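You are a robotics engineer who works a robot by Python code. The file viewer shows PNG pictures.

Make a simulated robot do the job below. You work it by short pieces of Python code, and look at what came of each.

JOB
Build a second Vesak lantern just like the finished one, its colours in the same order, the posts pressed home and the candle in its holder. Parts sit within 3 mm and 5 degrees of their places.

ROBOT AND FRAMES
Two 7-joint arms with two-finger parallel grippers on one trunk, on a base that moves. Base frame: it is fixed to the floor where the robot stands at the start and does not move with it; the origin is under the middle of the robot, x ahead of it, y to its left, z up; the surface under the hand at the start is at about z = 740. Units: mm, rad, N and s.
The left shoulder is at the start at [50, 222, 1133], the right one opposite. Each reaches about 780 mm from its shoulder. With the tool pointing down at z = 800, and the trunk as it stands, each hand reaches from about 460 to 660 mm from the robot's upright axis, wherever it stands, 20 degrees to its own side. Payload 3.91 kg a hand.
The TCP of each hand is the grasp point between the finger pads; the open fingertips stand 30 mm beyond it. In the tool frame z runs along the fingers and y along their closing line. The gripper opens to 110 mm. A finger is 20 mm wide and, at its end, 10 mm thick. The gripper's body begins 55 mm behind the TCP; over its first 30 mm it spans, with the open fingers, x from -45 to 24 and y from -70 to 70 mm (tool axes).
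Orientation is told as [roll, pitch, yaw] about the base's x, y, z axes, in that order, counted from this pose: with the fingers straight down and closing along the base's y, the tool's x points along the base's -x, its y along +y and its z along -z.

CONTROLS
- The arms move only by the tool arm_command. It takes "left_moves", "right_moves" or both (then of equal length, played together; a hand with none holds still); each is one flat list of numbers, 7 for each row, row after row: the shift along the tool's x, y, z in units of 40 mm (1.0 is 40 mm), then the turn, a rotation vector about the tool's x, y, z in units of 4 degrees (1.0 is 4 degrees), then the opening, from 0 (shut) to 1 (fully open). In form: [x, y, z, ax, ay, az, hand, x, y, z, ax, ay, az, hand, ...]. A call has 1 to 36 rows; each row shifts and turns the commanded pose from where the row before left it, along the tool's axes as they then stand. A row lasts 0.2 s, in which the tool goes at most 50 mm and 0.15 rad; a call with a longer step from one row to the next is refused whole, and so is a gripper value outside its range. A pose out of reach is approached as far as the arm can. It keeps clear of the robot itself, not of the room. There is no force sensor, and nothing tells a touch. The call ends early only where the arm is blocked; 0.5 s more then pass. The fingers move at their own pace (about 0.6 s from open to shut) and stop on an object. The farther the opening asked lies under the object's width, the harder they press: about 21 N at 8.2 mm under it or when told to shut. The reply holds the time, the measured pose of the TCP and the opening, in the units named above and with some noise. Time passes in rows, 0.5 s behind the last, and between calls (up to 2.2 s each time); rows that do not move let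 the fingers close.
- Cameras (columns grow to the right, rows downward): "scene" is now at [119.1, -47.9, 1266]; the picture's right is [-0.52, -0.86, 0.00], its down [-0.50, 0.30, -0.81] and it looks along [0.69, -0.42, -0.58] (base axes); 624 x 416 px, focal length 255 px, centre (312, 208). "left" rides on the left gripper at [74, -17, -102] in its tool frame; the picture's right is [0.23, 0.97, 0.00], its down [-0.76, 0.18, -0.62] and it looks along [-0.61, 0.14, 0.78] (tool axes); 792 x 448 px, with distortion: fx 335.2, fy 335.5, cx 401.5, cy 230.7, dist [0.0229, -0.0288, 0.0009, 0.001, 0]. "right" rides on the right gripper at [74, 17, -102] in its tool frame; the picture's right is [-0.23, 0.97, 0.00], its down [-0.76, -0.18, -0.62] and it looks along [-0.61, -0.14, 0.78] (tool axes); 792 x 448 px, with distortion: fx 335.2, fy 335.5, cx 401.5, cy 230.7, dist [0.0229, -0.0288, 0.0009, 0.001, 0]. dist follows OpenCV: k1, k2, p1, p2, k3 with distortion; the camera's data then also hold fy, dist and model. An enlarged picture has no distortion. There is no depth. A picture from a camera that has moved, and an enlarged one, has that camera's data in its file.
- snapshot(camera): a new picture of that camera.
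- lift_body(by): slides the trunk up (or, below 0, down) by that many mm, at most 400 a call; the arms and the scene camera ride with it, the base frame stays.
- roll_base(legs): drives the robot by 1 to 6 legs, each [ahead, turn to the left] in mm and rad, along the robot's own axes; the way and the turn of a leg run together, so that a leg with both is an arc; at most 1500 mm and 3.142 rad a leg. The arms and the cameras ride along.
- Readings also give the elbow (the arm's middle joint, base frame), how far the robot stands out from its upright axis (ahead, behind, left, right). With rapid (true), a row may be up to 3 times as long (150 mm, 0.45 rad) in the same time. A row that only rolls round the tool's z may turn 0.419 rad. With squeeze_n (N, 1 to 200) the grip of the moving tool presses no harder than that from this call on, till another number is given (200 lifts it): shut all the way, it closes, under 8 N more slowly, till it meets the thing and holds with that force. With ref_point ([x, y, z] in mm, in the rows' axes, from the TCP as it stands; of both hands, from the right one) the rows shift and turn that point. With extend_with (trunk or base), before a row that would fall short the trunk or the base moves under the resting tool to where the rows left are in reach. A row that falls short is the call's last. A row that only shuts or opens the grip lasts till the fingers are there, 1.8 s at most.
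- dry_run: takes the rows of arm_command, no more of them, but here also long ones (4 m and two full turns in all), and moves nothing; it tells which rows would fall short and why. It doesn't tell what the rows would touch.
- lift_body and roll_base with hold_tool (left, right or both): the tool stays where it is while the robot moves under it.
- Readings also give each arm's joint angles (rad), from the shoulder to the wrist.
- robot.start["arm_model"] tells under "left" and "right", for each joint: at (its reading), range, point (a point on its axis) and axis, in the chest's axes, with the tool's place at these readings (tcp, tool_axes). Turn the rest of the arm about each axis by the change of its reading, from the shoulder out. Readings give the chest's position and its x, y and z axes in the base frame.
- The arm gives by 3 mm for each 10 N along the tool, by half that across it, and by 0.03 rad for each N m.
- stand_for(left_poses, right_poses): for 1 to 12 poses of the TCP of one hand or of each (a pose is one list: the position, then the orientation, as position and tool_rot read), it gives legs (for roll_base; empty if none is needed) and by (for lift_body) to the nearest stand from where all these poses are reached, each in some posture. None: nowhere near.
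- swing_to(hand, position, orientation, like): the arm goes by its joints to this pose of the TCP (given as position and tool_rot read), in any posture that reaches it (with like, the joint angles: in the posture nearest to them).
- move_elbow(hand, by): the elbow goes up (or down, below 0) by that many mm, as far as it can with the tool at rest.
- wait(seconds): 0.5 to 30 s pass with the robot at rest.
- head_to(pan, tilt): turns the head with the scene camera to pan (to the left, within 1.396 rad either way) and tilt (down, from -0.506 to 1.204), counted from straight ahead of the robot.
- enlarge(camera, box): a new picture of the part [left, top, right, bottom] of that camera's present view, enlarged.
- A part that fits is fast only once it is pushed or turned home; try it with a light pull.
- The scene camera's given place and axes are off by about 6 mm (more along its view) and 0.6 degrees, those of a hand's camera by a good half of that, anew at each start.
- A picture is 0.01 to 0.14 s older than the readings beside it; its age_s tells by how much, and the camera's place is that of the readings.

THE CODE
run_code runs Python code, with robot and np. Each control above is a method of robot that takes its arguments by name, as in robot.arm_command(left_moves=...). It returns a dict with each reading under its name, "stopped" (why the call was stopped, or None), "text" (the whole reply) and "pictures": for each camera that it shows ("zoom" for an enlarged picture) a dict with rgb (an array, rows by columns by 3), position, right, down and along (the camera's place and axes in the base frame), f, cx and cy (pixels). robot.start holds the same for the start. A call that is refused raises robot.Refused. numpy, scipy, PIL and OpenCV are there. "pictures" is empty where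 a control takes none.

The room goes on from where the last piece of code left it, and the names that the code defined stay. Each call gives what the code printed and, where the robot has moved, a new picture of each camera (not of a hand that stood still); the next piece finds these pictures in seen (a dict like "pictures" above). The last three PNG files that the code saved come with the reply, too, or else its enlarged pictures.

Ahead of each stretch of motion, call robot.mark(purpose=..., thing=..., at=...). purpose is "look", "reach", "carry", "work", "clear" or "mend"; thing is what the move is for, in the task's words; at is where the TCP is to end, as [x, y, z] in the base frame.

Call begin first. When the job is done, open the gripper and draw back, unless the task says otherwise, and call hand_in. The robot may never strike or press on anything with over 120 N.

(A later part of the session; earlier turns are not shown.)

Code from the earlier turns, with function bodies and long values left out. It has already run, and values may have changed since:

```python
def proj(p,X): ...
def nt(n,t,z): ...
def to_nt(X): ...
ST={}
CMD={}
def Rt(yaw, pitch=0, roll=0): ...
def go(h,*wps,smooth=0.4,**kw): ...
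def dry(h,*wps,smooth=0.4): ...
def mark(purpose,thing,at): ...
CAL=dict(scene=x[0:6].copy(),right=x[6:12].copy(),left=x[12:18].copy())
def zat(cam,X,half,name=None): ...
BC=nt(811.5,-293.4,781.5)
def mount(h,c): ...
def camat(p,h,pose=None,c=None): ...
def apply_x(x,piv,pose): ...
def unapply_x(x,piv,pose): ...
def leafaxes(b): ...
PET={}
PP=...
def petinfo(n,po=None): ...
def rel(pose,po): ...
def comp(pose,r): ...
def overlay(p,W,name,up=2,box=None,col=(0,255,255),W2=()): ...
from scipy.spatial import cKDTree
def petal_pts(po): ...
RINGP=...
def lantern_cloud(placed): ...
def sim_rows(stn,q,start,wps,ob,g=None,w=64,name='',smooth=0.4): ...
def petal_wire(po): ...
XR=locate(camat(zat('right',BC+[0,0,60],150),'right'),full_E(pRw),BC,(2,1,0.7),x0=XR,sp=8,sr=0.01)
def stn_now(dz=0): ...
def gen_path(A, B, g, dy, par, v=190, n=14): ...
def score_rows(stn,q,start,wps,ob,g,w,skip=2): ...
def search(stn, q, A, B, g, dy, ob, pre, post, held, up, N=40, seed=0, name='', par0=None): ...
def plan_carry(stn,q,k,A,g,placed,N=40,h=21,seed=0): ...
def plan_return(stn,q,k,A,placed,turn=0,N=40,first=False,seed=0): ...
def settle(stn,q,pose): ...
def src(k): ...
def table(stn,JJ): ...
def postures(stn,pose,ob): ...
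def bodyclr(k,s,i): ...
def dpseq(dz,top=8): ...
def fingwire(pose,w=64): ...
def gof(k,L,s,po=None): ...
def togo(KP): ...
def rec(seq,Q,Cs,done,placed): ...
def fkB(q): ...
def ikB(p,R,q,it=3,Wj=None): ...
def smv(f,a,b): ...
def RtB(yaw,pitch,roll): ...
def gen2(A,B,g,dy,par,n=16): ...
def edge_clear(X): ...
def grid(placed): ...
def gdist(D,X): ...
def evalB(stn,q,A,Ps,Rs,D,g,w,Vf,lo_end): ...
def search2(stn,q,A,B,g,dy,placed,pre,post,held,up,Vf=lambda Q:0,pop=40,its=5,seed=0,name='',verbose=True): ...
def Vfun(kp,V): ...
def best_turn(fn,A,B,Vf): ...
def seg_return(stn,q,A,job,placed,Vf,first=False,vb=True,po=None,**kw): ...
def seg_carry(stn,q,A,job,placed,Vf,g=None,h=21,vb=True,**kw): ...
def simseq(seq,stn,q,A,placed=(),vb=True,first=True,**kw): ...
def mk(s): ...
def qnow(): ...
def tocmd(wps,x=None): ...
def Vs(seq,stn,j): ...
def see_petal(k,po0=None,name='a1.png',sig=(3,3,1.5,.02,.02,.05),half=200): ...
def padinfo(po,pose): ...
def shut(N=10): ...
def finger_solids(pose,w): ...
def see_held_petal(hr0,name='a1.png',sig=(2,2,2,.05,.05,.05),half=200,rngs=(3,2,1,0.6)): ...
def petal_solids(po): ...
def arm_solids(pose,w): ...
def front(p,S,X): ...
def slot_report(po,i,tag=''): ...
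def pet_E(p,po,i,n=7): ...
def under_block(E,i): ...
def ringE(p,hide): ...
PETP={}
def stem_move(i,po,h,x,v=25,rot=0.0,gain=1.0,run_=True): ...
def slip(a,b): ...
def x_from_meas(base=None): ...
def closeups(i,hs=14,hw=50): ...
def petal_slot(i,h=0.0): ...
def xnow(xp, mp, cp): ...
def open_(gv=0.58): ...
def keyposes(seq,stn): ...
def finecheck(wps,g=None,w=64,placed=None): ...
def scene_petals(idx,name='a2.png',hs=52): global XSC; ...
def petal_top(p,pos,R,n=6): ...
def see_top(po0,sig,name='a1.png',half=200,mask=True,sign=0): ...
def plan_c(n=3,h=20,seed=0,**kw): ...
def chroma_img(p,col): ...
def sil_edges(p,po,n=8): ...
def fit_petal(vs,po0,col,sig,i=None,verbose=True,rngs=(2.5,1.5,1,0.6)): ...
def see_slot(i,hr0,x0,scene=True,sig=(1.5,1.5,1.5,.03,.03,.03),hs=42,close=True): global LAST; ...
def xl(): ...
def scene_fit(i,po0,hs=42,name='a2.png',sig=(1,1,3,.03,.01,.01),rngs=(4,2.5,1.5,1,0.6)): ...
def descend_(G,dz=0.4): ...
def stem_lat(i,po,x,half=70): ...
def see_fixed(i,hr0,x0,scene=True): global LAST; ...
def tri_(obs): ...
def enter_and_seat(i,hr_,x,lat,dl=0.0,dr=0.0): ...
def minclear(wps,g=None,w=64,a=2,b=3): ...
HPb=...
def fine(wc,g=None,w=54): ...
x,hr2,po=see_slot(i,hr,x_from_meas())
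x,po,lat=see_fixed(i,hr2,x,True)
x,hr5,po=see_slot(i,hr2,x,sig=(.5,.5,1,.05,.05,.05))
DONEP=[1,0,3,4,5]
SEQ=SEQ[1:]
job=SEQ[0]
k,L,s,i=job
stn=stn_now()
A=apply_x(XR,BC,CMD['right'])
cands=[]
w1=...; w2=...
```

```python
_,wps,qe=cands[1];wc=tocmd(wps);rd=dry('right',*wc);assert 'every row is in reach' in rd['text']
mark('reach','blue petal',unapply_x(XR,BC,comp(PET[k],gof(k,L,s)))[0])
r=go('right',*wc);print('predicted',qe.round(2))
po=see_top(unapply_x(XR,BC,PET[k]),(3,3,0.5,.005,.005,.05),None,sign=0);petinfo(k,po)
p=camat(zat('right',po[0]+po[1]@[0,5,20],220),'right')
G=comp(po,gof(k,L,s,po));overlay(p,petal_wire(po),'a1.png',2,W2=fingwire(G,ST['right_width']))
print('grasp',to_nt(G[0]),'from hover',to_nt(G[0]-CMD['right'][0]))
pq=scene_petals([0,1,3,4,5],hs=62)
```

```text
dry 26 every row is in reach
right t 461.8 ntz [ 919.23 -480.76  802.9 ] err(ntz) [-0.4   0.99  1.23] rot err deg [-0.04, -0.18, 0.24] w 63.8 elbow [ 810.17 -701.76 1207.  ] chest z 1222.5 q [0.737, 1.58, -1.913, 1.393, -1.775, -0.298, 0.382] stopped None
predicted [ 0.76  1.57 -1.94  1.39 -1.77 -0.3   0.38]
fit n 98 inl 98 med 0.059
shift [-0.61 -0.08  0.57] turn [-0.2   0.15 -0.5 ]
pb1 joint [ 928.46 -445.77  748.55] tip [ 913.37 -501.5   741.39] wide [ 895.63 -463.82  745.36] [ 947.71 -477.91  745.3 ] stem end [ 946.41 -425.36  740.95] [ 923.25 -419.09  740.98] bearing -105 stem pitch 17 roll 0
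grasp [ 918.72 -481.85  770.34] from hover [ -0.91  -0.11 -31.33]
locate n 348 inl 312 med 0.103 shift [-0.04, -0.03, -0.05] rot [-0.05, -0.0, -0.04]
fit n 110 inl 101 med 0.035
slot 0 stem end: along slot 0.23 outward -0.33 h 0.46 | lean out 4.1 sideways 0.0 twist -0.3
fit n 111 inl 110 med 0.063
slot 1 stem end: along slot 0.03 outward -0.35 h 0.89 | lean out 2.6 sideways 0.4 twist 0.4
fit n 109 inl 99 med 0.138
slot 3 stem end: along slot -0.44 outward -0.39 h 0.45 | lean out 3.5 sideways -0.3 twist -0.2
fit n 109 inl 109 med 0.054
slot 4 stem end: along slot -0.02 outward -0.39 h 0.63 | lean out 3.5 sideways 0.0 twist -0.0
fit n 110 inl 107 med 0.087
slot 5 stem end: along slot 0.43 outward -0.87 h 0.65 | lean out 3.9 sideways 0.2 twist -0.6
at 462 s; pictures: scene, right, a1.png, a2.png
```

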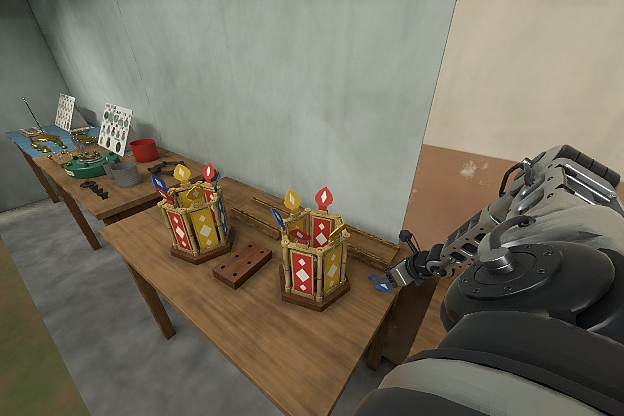

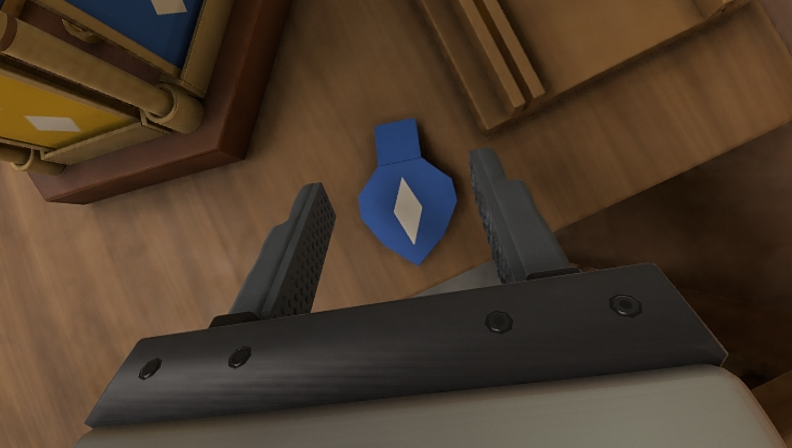

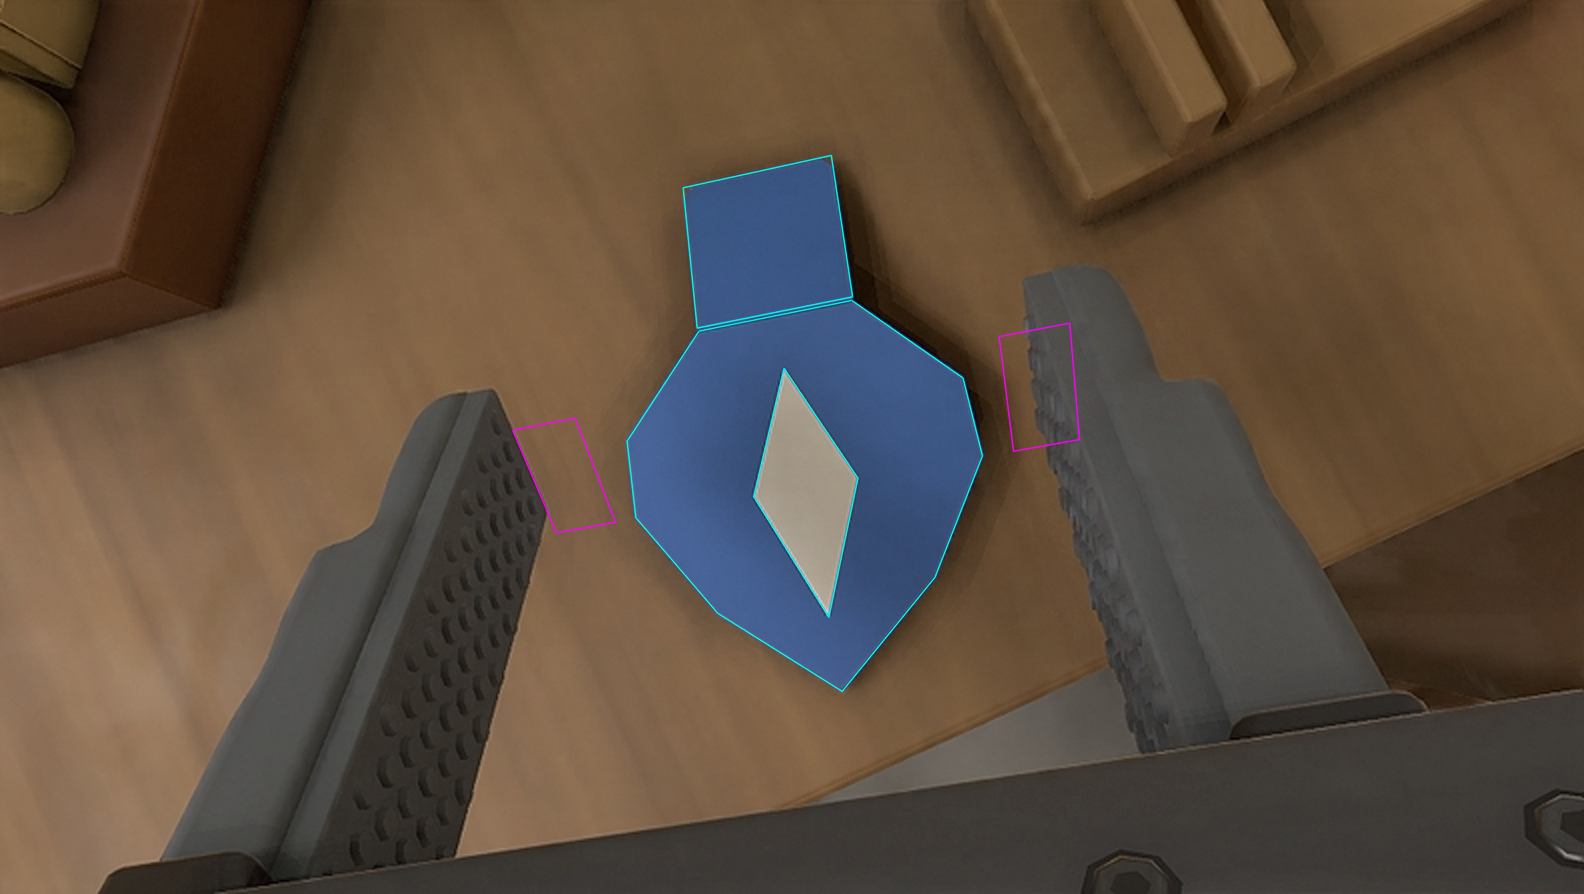

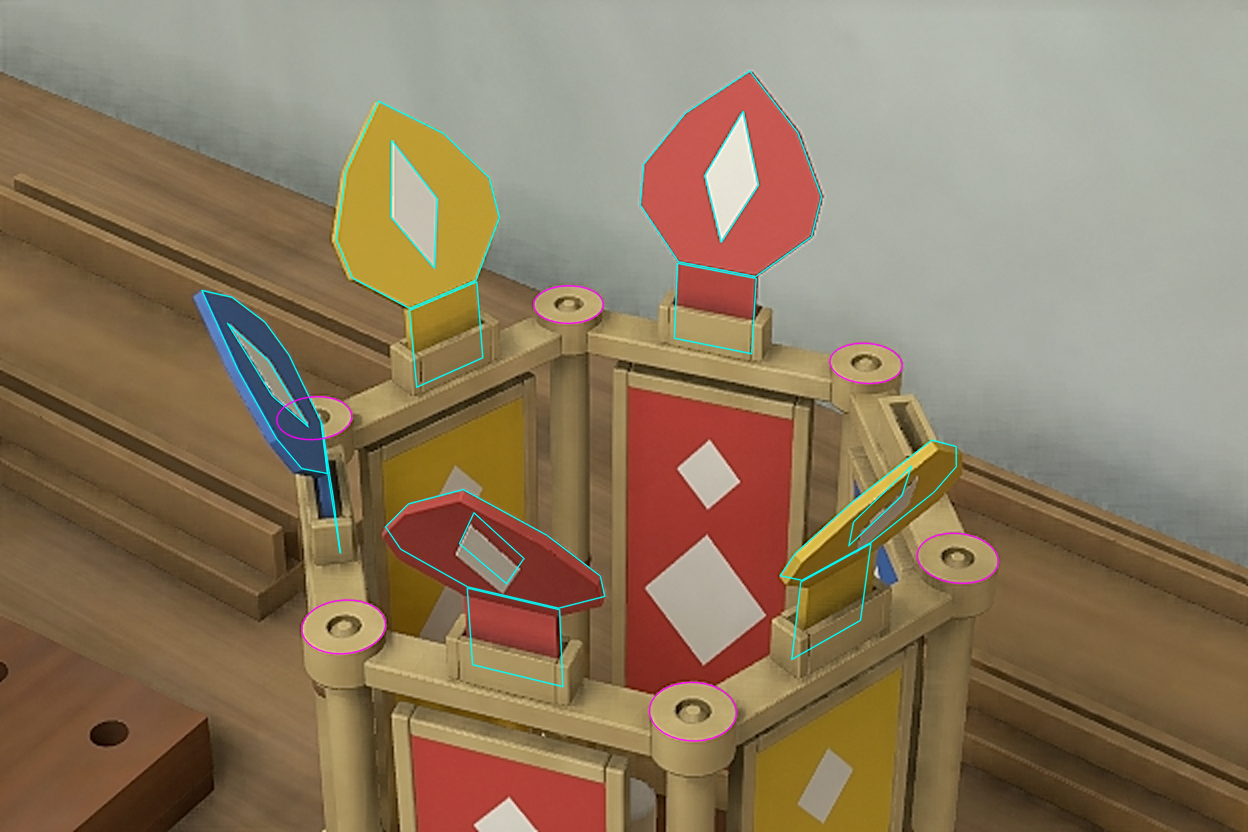

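```python
r=descend_(G,0.6)
po2=see_top(po,(2,2,1.5,.01,.01,.03),'a2.png',sign=0);padinfo(po2,CMD['right'])
gg=rel(po2,CMD['right']);c_=gg[0]+gg[1]@[-10,0,30];l,ln=leafaxes(PP)
assert abs(c_[0])<2 and 24.5<c_@l<28.5 and c_@ln>3.6
r=shut()
po3=see_top(po2,(2,2,1,.015,.015,.03),sign=0);padinfo(po3,CMD['right']);hr=rel(CMD['right'],po3)
wc,qe,g=plan_c(n=1)
for w in wc[1:-2]: w['v']=150;w['w']=0.55
_=fine(wc,g)
for h_ in (10,0):
    B=comp(petal_slot(i,h_),g);print(h_,cKDTree(np.vstack([RINGP]+[petal_pts(PETP[j]) for j in DONEP])).query(HPb@B[1].T+B[0])[0].min())
```

```text
right t 463.4 ntz [ 917.03 -482.9   771.8 ] err(ntz) [-1.69 -1.04  2.06] rot err deg [0.23, 0.02, 0.06] w 63.8 elbow [ 806.48 -680.29 1181.1 ] chest z 1222.5 q [0.679, 1.47, -1.944, 1.281, -1.698, -0.384, 0.374] stopped None
fit n 98 inl 98 med 0.045
shift [-0.34  0.17 -0.19] turn [-0.52  0.09  0.04]
 fingertip corner: across -0.37 along leaf 9.89 below leaf -5.98 z 753.2
 fingertip corner: across -0.35 along leaf 26.58 below leaf 5.04 z 740.3
right t 464.5 ntz [ 916.9  -482.85  771.7 ] err(ntz) [-1.82 -0.99  1.96] rot err deg [0.23, 0.02, 0.06] w 52.8 elbow [ 806.48 -680.29 1181.1 ] chest z 1222.5 q [0.679, 1.47, -1.944, 1.281, -1.698, -0.384, 0.372] stopped None
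fit n 86 inl 86 med 0.045
shift [0.49 0.13 0.25] turn [-0.33 -0.23  0.33]
 fingertip corner: across 0.10 along leaf 10.20 below leaf -5.72 z 753.2
 fingertip corner: across 0.28 along leaf 26.83 below leaf 5.38 z 740.3
pb1>2   c 6.7 T 3.3 dy   63 body 54 fing 30 room 41 | e 0.0 v 1.2 m 0.18/0.18 arm 135 | e 0.1 v 1.4 m 0.18/0.18 arm 135 [-0.95, 2.39, 0.18, 1.24, -1.19, 1.34, -0.82] [731.0, -518.0, 1335.0]
dry 22 every row is in reach
rows: body [100, 100, 101, 106, 111, 116, 126, 134, 135, 136, 135, 134, 130, 124, 116, 102, 82, 67, 64, 61, 58, 57]
rows: fing [55, 55, 57, 73, 96, 105, 112, 115, 115, 114, 113, 111, 108, 103, 97, 85, 64, 38, 19, 12, 10, 9]
[([919.0, -482.0, 800.0], -105, -40), ([925.0, -494.0, 849.0], -108, -42), ([937.0, -513.0, 956.0], -97, -28), ([924.0, -479.0, 1052.0], -64, 2), ([889.0, -402.0, 1068.0], -42, 27), ([862.0, -341.0, 1045.0], -42, 32), ([859.0, -336.0, 1030.0], -42, 32), ([859.0, -336.0, 1030.0], -42, 32)]
fine body [130, 128, 125, 117, 112, 111, 113, 119, 128, 131, 132, 132, 133, 132, 129, 126, 121, 114, 104, 90, 75, 68, 67, 64, 61, 60]
fine fing [158, 151, 142, 133, 124, 117, 114, 114, 116, 120, 120, 117, 115, 112, 109, 106, 102, 97, 88, 74, 54, 33, 18, 12, 10, 9]
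10 52.7227628140455
0 45.3548867479043
at 465 s; pictures: scene, right, a2.png, a1.png
```

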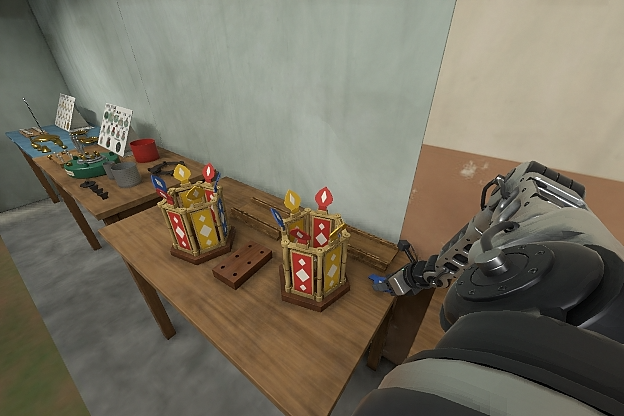

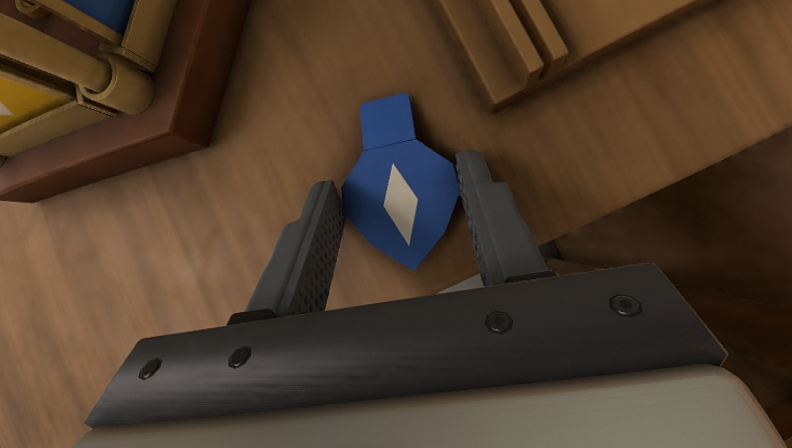

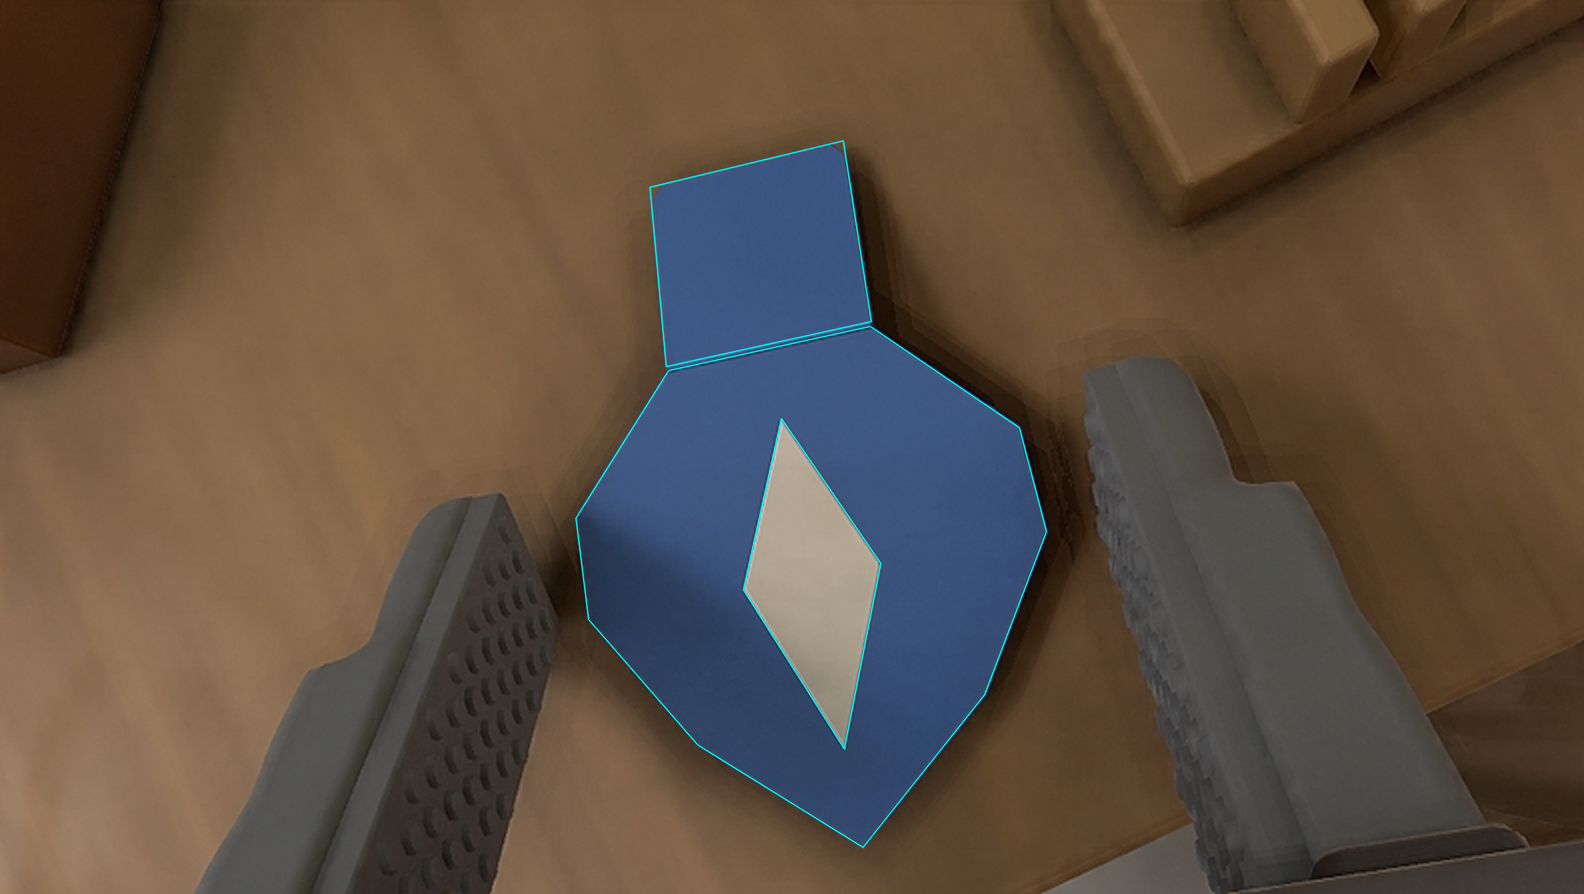

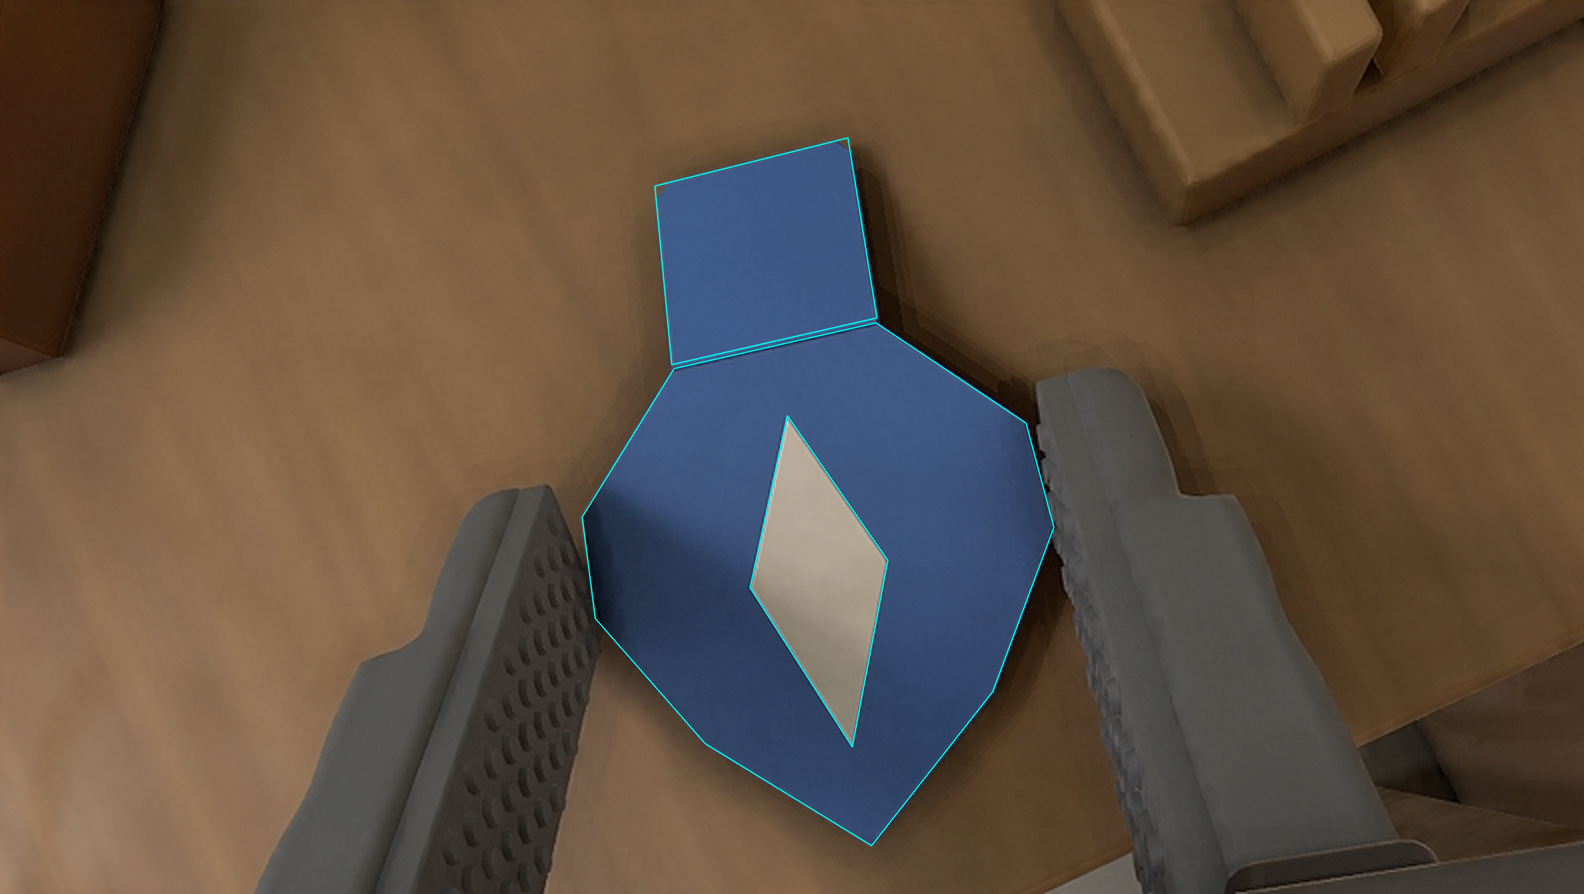

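```python
rd=dry('right',*wc,dict(p=wc[-1]['p']-[0,0,20]));assert 'every row is in reach' in rd['text']
mark('carry','blue petal',unapply_x(XR,BC,comp(petal_slot(i,0),g))[0])
r=go('right',*wc);print('predicted',qe.round(2))
x,hr2,po=see_slot(i,hr,x_from_meas());slip(hr,hr2);lat=stem_lat(i,po,x)
```

```text
dry 26 every row is in reach
right t 469.9 ntz [ 860.03 -335.76 1032.5 ] err(ntz) [0.54 0.17 2.19] rot err deg [0.23, -0.1, 0.13] w 52.8 elbow [ 732.31 -515.48 1332.6 ] chest z 1223.0 q [-0.948, 2.354, 0.232, 1.248, -1.241, 1.365, -0.803] stopped None
predicted [-0.95  2.39  0.18  1.24 -1.19  1.34 -0.82]
locate n 156 inl 152 med 0.084 shift [0.01, -0.04, -0.03] rot [0.04, 0.02, -0.01]
fit n 134 inl 134 med 0.057
hand  stem end: along slot -0.52 outward 0.17 h 20.69 | lean out 0.5 sideways 0.5 twist 0.7
locate n 193 inl 176 med 0.101 shift [0.11, -0.03, -0.09] rot [-0.05, 0.01, -0.0]
fit n 188 inl 182 med 0.066
both  stem end: along slot -0.51 outward 0.17 h 20.68 | lean out 0.6 sideways 0.4 twist 0.2
offset of this pose [ 5.56 -5.77  0.44]
slip in grip (tool) [ 0.01  0.03 -0.06] [-0.12  0.43 -0.08]
edge offsets (colour, any) [[0.04, 0.02], [0.04, -0.04]] -> along slot [-0.52 -0.55]
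at 470 s; pictures: scene, right, a2.png, a1.png
```

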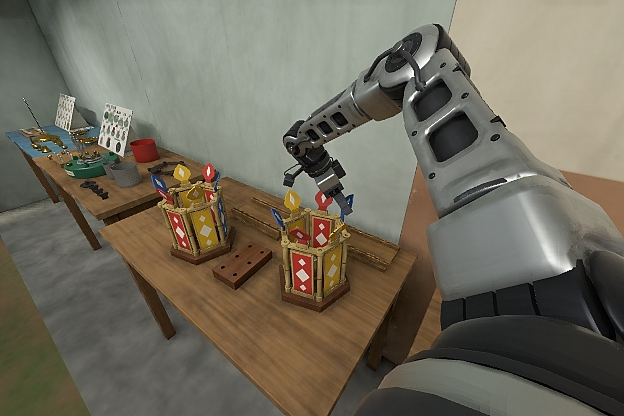

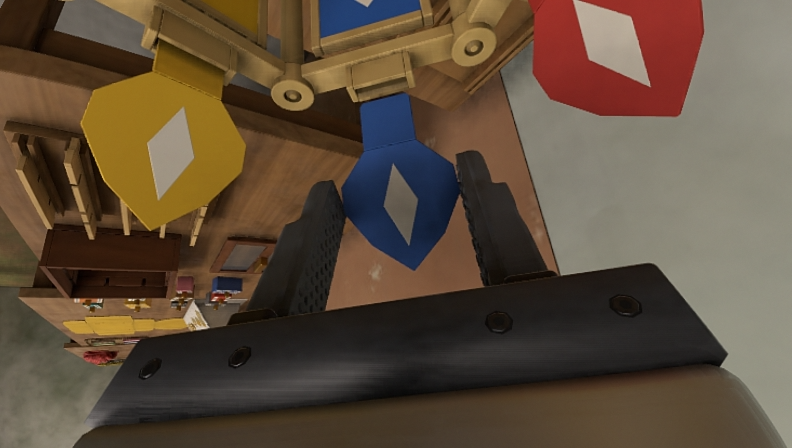

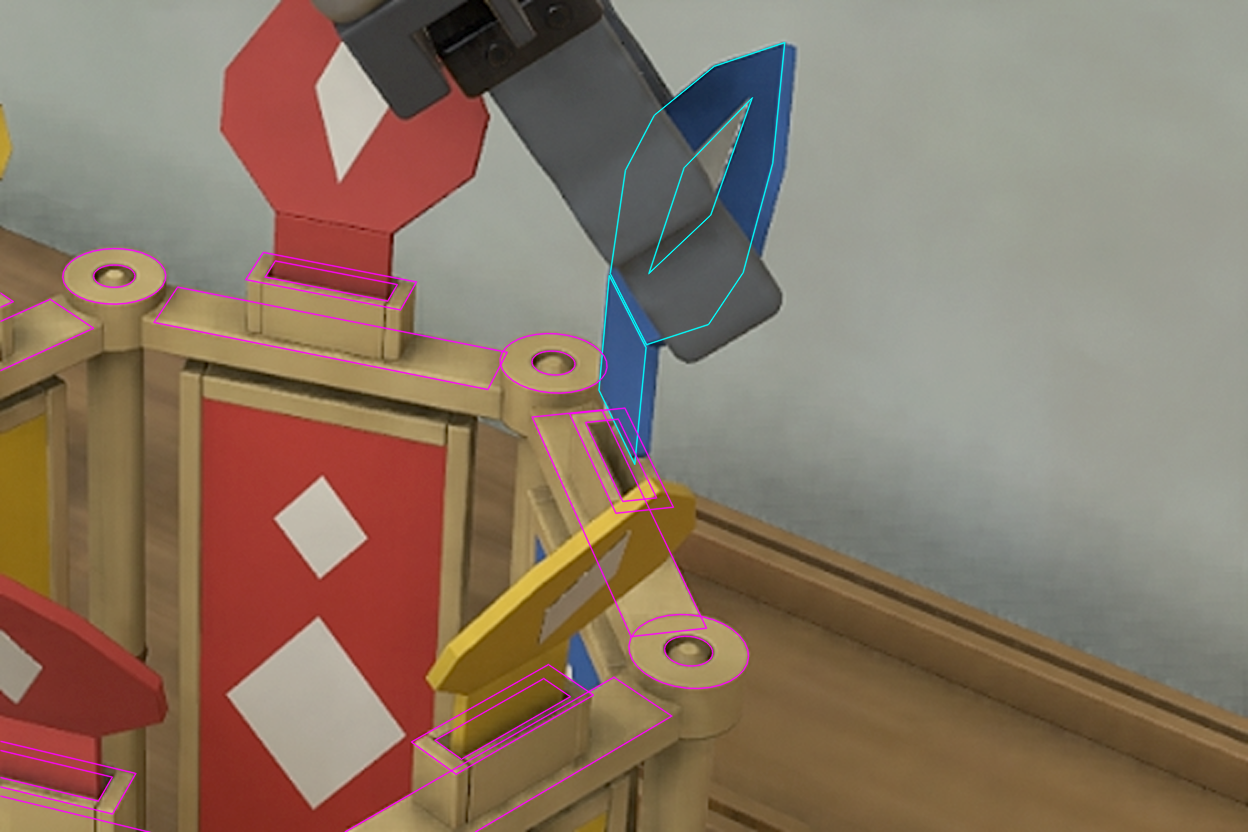

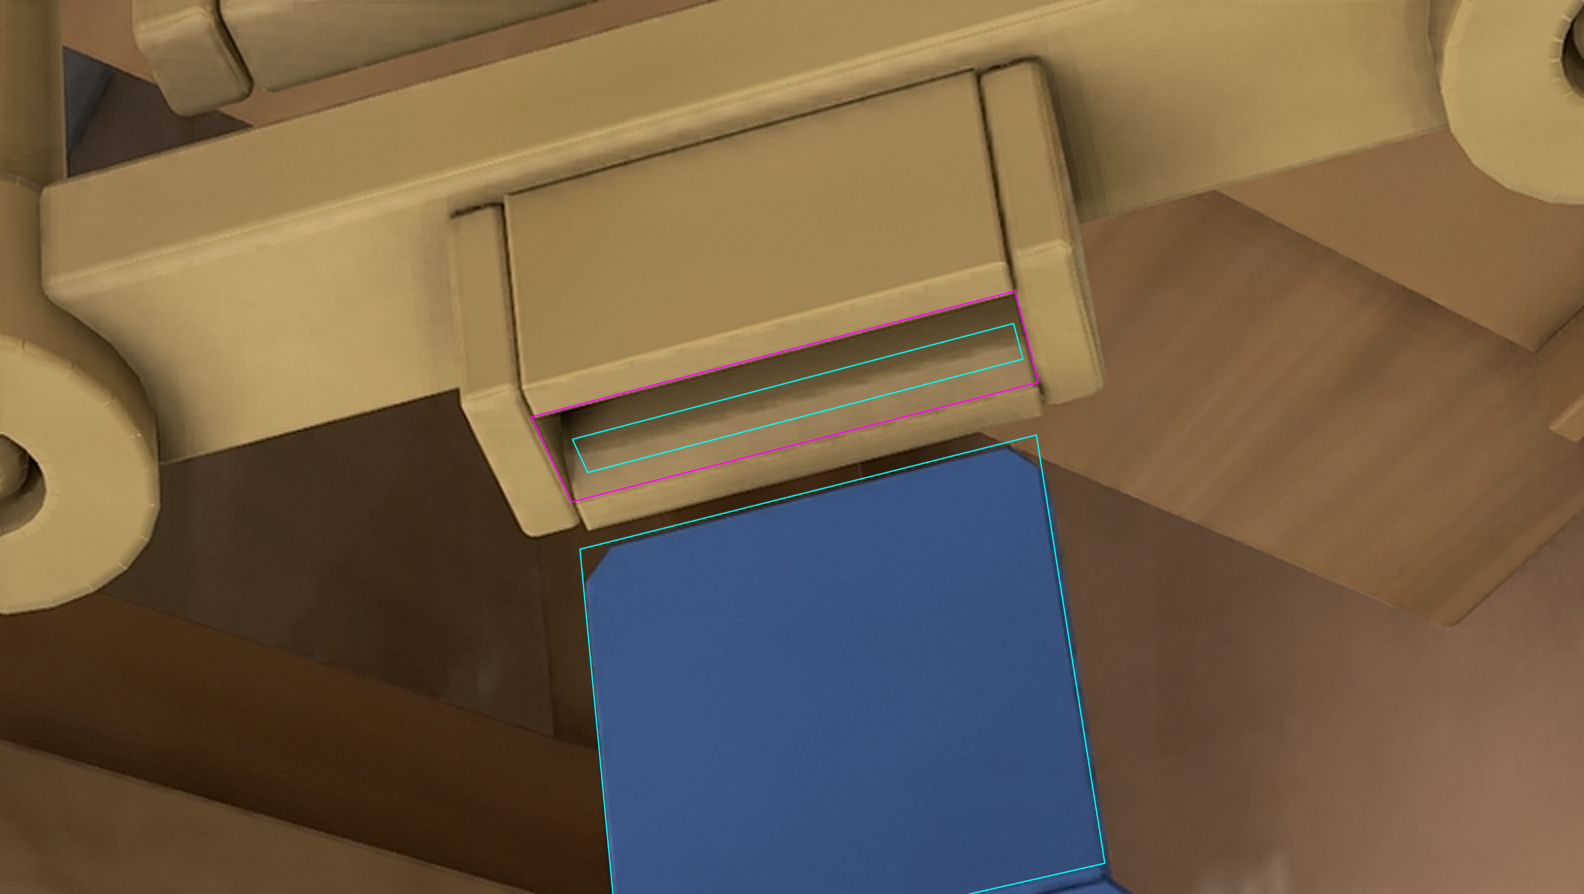

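```python
w1=stem_move(i,po,18.5,x,v=12,run_=False);w2=stem_move(i,po,14.9,x,v=10,run_=False)
r=go('right',w1,w2,dict(T=0.2))
x,po,lat=see_fixed(i,hr2,x,False)
```

```text
right t 471.5 ntz [ 858.83 -337.43 1026.1 ] err(ntz) [-0.18 -1.2   1.57] rot err deg [0.27, -0.13, 0.16] w 52.8 elbow [ 733.94 -514.71 1327.3 ] chest z 1223.0 q [-0.96, 2.354, 0.232, 1.25, -1.243, 1.353, -0.796] stopped None
locate n 150 inl 149 med 0.097 shift [0.0, -0.02, -0.01] rot [0.05, 0.02, 0.01]
fixed stem end: along slot 0.34 outward 0.41 h 14.57 | lean out 0.7 sideways 0.5 twist 0.2
edge offsets (colour, any) [[0.06, 0.03], [0.07, -0.05]] -> along slot [0.32 0.28]
at 471 s; pictures: scene, right, a1.png
```

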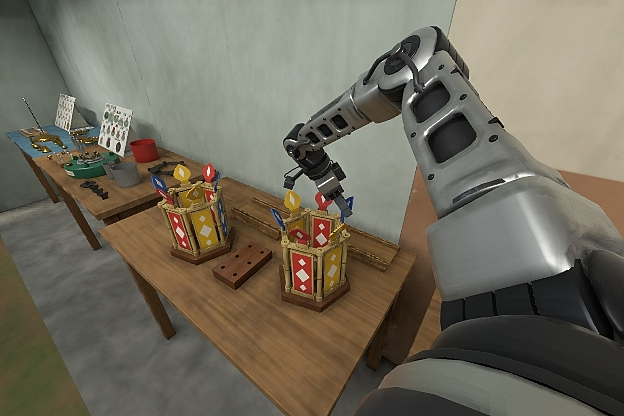

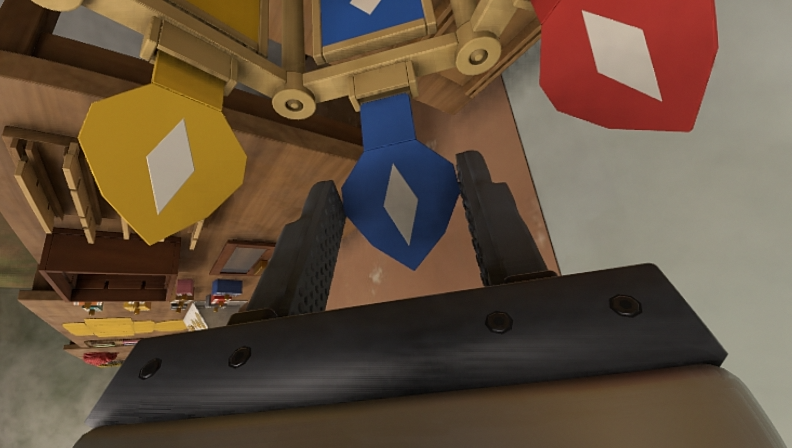

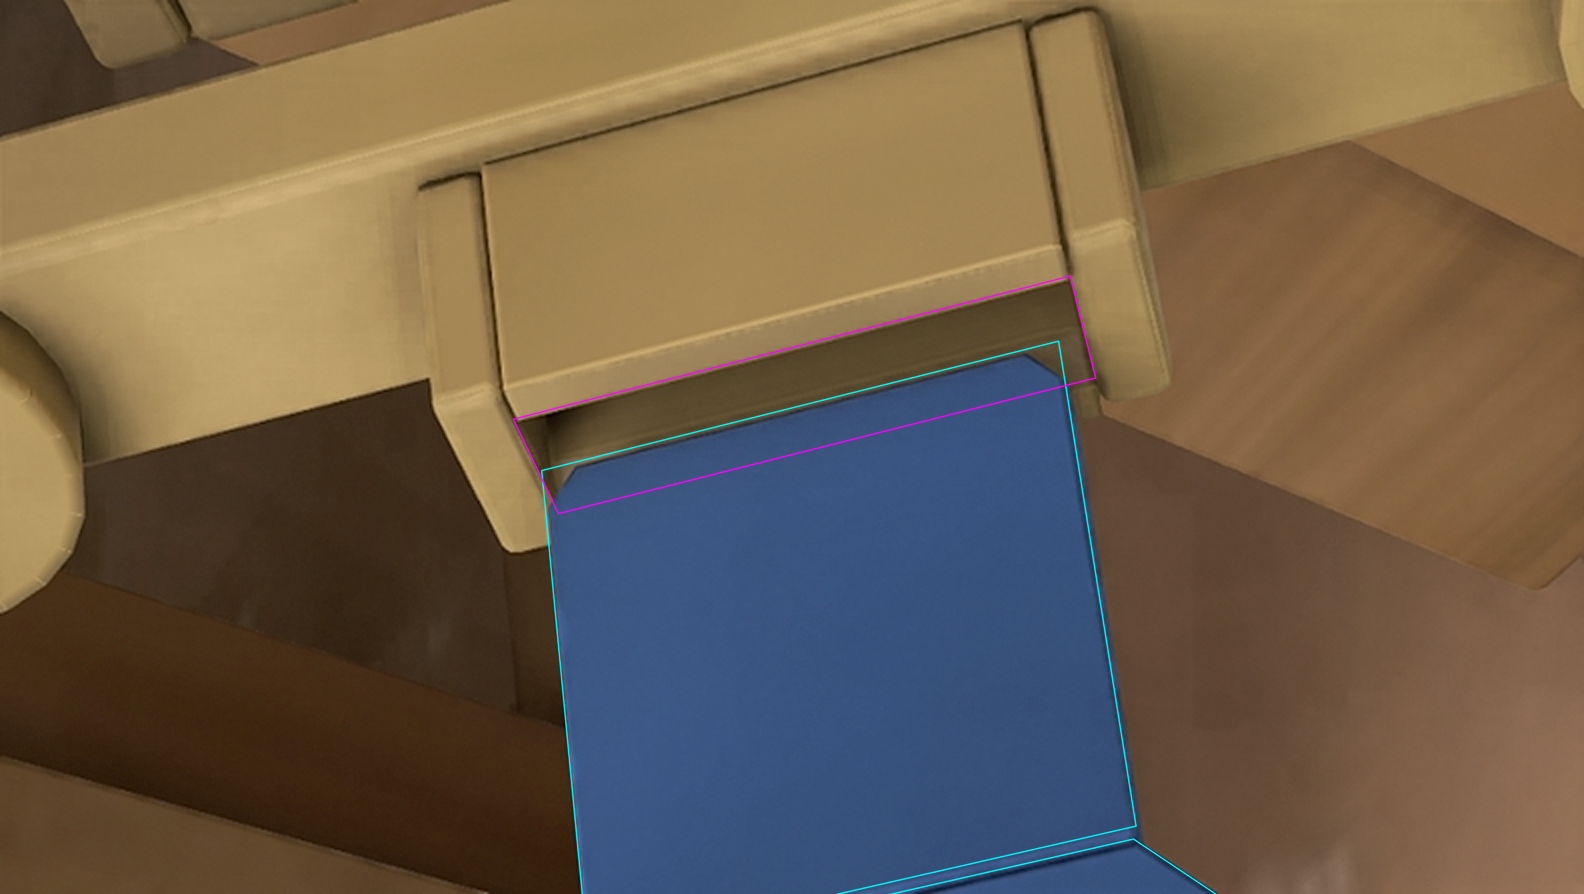

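```python
x,po,ok=enter_and_seat(i,hr2,x,lat,-0.15,-0.15)
```

```text
right t 472.5 ntz [ 858.97 -338.91 1022.3 ] err(ntz) [-0.02 -2.89  1.27] rot err deg [0.23, -0.1, 0.13] w 52.8 elbow [ 732.04 -513.73 1326.6 ] chest z 1223.0 q [-0.97, 2.354, 0.234, 1.248, -1.243, 1.346, -0.792] stopped None
locate n 137 inl 132 med 0.089 shift [-0.01, 0.01, 0.02] rot [0.03, 0.01, 0.01]
fixed stem end: along slot 0.11 outward 0.17 h 11.24 | lean out 0.8 sideways 0.5 twist 0.2
edge offsets (colour, any) [[0.07, 0.03], [0.07, -0.04]] -> along slot [0.09 0.05]
 stem end: along slot 0.11 outward 0.17 h 11.24 | lean out 0.8 sideways 0.5 twist 0.2
right t 474.0 ntz [ 858.46 -335.95 1011.5 ] err(ntz) [-0.45 -0.04  1.31] rot err deg [0.23, -0.1, 0.13] w 52.8 elbow [ 730.74 -510.03 1323.7 ] chest z 1223.0 q [-1.002, 2.358, 0.239, 1.236, -1.241, 1.326, -0.787] stopped None
locate n 135 inl 132 med 0.082 shift [0.0, -0.0, -0.0] rot [-0.0, -0.0, 0.0]
fixed stem end: along slot -0.45 outward 0.34 h 0.39 | lean out 0.8 sideways 0.5 twist 0.2
edge offsets (colour, any) [[0.0, 0.11], [0.0, 0.06]] -> along slot [-0.4  -0.42]
at 474 s; pictures: scene, right, a1.png, a2.png
```

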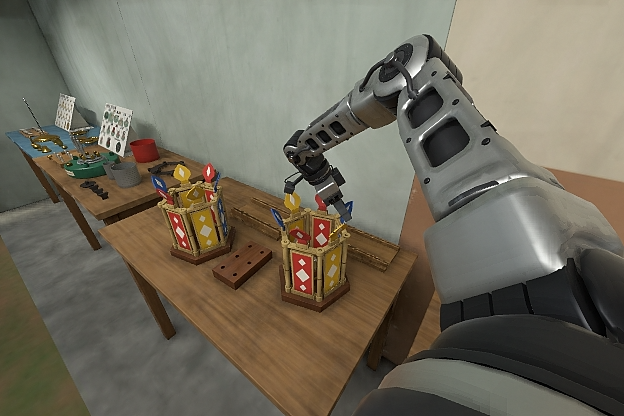

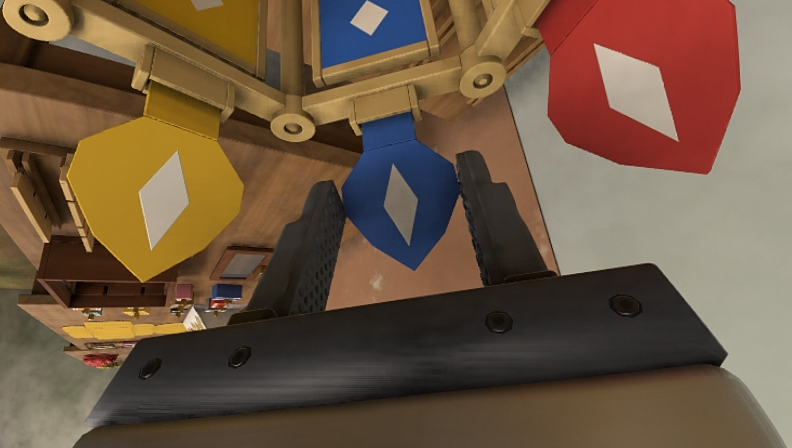

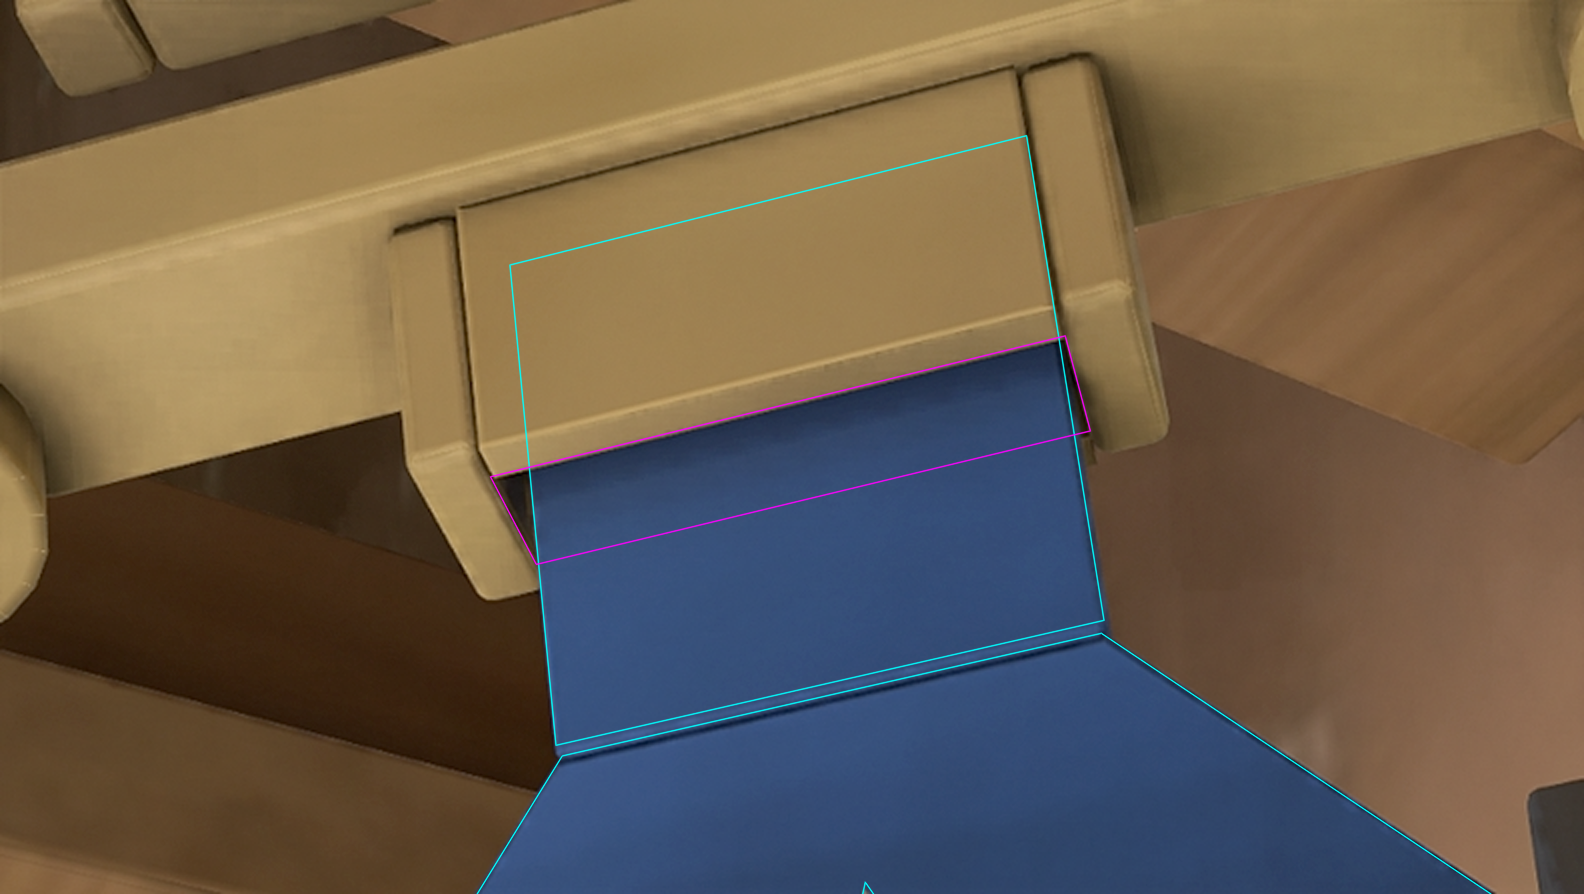

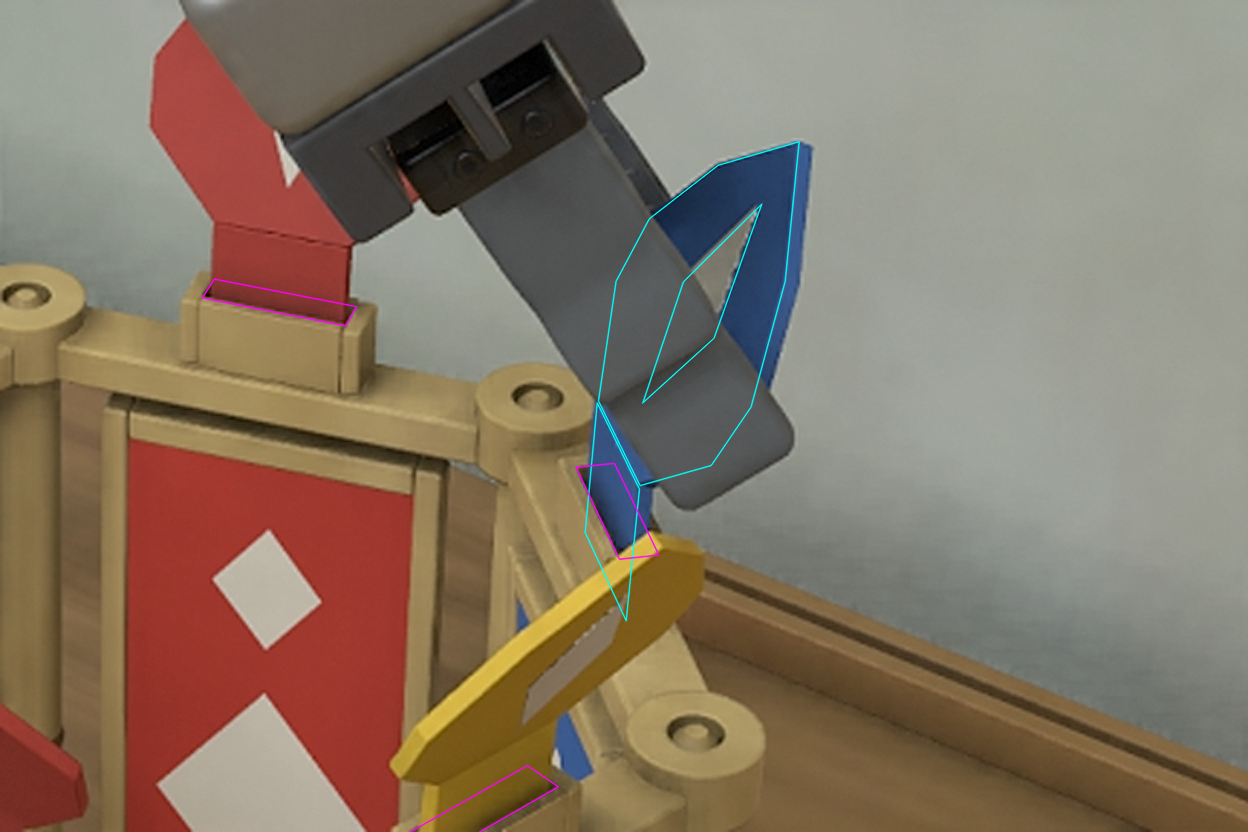

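```python
mark('clear','blue petal',CMD['right'][0]-CMD['right'][1][:,2]*26+[0,0,14])
r=open_()
x,hr5,po=see_slot(i,hr2,x,sig=(.5,.5,1,.05,.05,.05));PETP[2]=po;DONEP=[1,0,3,4,5,2]
stn=stn_now();A=apply_x(XR,BC,CMD['right']);t_,A_=mount('right',CAL['right'])
for yaw,pit,cam in ((-50,-10,(795,-305,1290)),(-70,-15,(800,-310,1290)),(-42,-15,(800,-300,1300)),(-90,-15,(805,-305,1290))):
    R=Rt(yaw,pit);P=nt(*cam)-R@t_
    wps=[dict(p=A[0]-A[1][:,2]*26+[0,0,14],R=A[1],v=90),dict(p=A[0]-A[1][:,2]*40+[0,0,55],R=A[1],v=160),dict(p=P,R=R,v=160,w=0.6)]
    qe=sim_rows(stn,qnow(),A,wps,lantern_cloud(DONEP),None,64,'%d/%d'%(yaw,pit))
    pc=camat(robot.start['pictures']['right'] if 'pictures' in robot.start else seen['right'],'right',(P,R));print('   TCP',to_nt(P).round(),'candle at px',proj(pc,np.r_[BC[:2],850]).round(),'ring',proj(pc,np.array([petal_slot(j)[0] for j in range(6)])).round().tolist())
```

```text
right t 474.8 ntz [ 859.69 -336.91 1010.9 ] err(ntz) [ 0.78 -1.01  0.71] rot err deg [0.19, -0.22, 0.11] w 63.9 elbow [ 730.75 -513.34 1322.1 ] chest z 1222.9 q [-1.004, 2.358, 0.239, 1.236, -1.241, 1.325, -0.785] stopped None
locate n 136 inl 132 med 0.083 shift [0.0, -0.01, -0.01] rot [0.02, 0.01, 0.01]
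fit n 128 inl 128 med 0.044
hand  stem end: along slot -0.67 outward -0.98 h 0.74 | lean out 4.3 sideways 0.4 twist 0.9
locate n 156 inl 144 med 0.091 shift [0.05, -0.13, -0.03] rot [-0.07, 0.01, -0.02]
fit n 163 inl 158 med 0.053
both  stem end: along slot -0.51 outward -0.59 h 0.60 | lean out 3.8 sideways -0.0 twist 0.1
offset of this pose [ 6.23 -6.   -0.92]
-50/-10   rows 13 err  0.0 margin 0.15(j1) dq 0.10 | arm 171 body  43 fing/petal   4 room 261 | q [-0.19, 1.96, 0.24, 1.45, -1.07, 1.52, -0.79] elbow [793.0, -671.0, 1334.0]
   TCP [ 816. -362. 1176.] candle at px [[436.  44.]] ring [[515.0, -52.0], [536.0, 59.0], [469.0, 134.0], [384.0, 120.0], [347.0, 26.0], [409.0, -72.0]]
-70/-15   rows 14 err  0.0 margin 0.15(j1) dq 0.13 | arm 171 body  44 fing/petal   4 room 261 | q [0.01, 1.9, 0.1, 1.62, -1.15, 1.42, -0.34] elbow [799.0, -694.0, 1322.0]
   TCP [ 797. -361. 1172.] candle at px [[437.  68.]] ring [[480.0, -47.0], [538.0, 42.0], [495.0, 137.0], [410.0, 152.0], [351.0, 83.0], [378.0, -21.0]]
-42/-15   rows 13 err  0.0 margin 0.15(j1) dq 0.08 | arm 171 body  44 fing/petal   4 room 252 | q [-0.3, 1.96, 0.34, 1.34, -1.0, 1.53, -0.99] elbow [793.0, -659.0, 1330.0]
   TCP [ 821. -347. 1182.] candle at px [[436.  84.]] ring [[514.0, 12.0], [522.0, 112.0], [454.0, 170.0], [377.0, 145.0], [354.0, 55.0], [422.0, -21.0]]
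-90/-15   rows 16 err  0.0 margin 0.15(j1) dq 0.11 | arm 171 body  44 fing/petal   4 room 261 | q [-0.01, 2.01, 0.06, 1.7, -1.15, 1.3, 0.07] elbow [787.0, -690.0, 1350.0]
   TCP [ 785. -352. 1172.] candle at px [[429.  71.]] ring [[432.0, -49.0], [518.0, 9.0], [507.0, 115.0], [428.0, 160.0], [354.0, 116.0], [347.0, 14.0]]
at 475 s; pictures: scene, right, a2.png, a1.png
```

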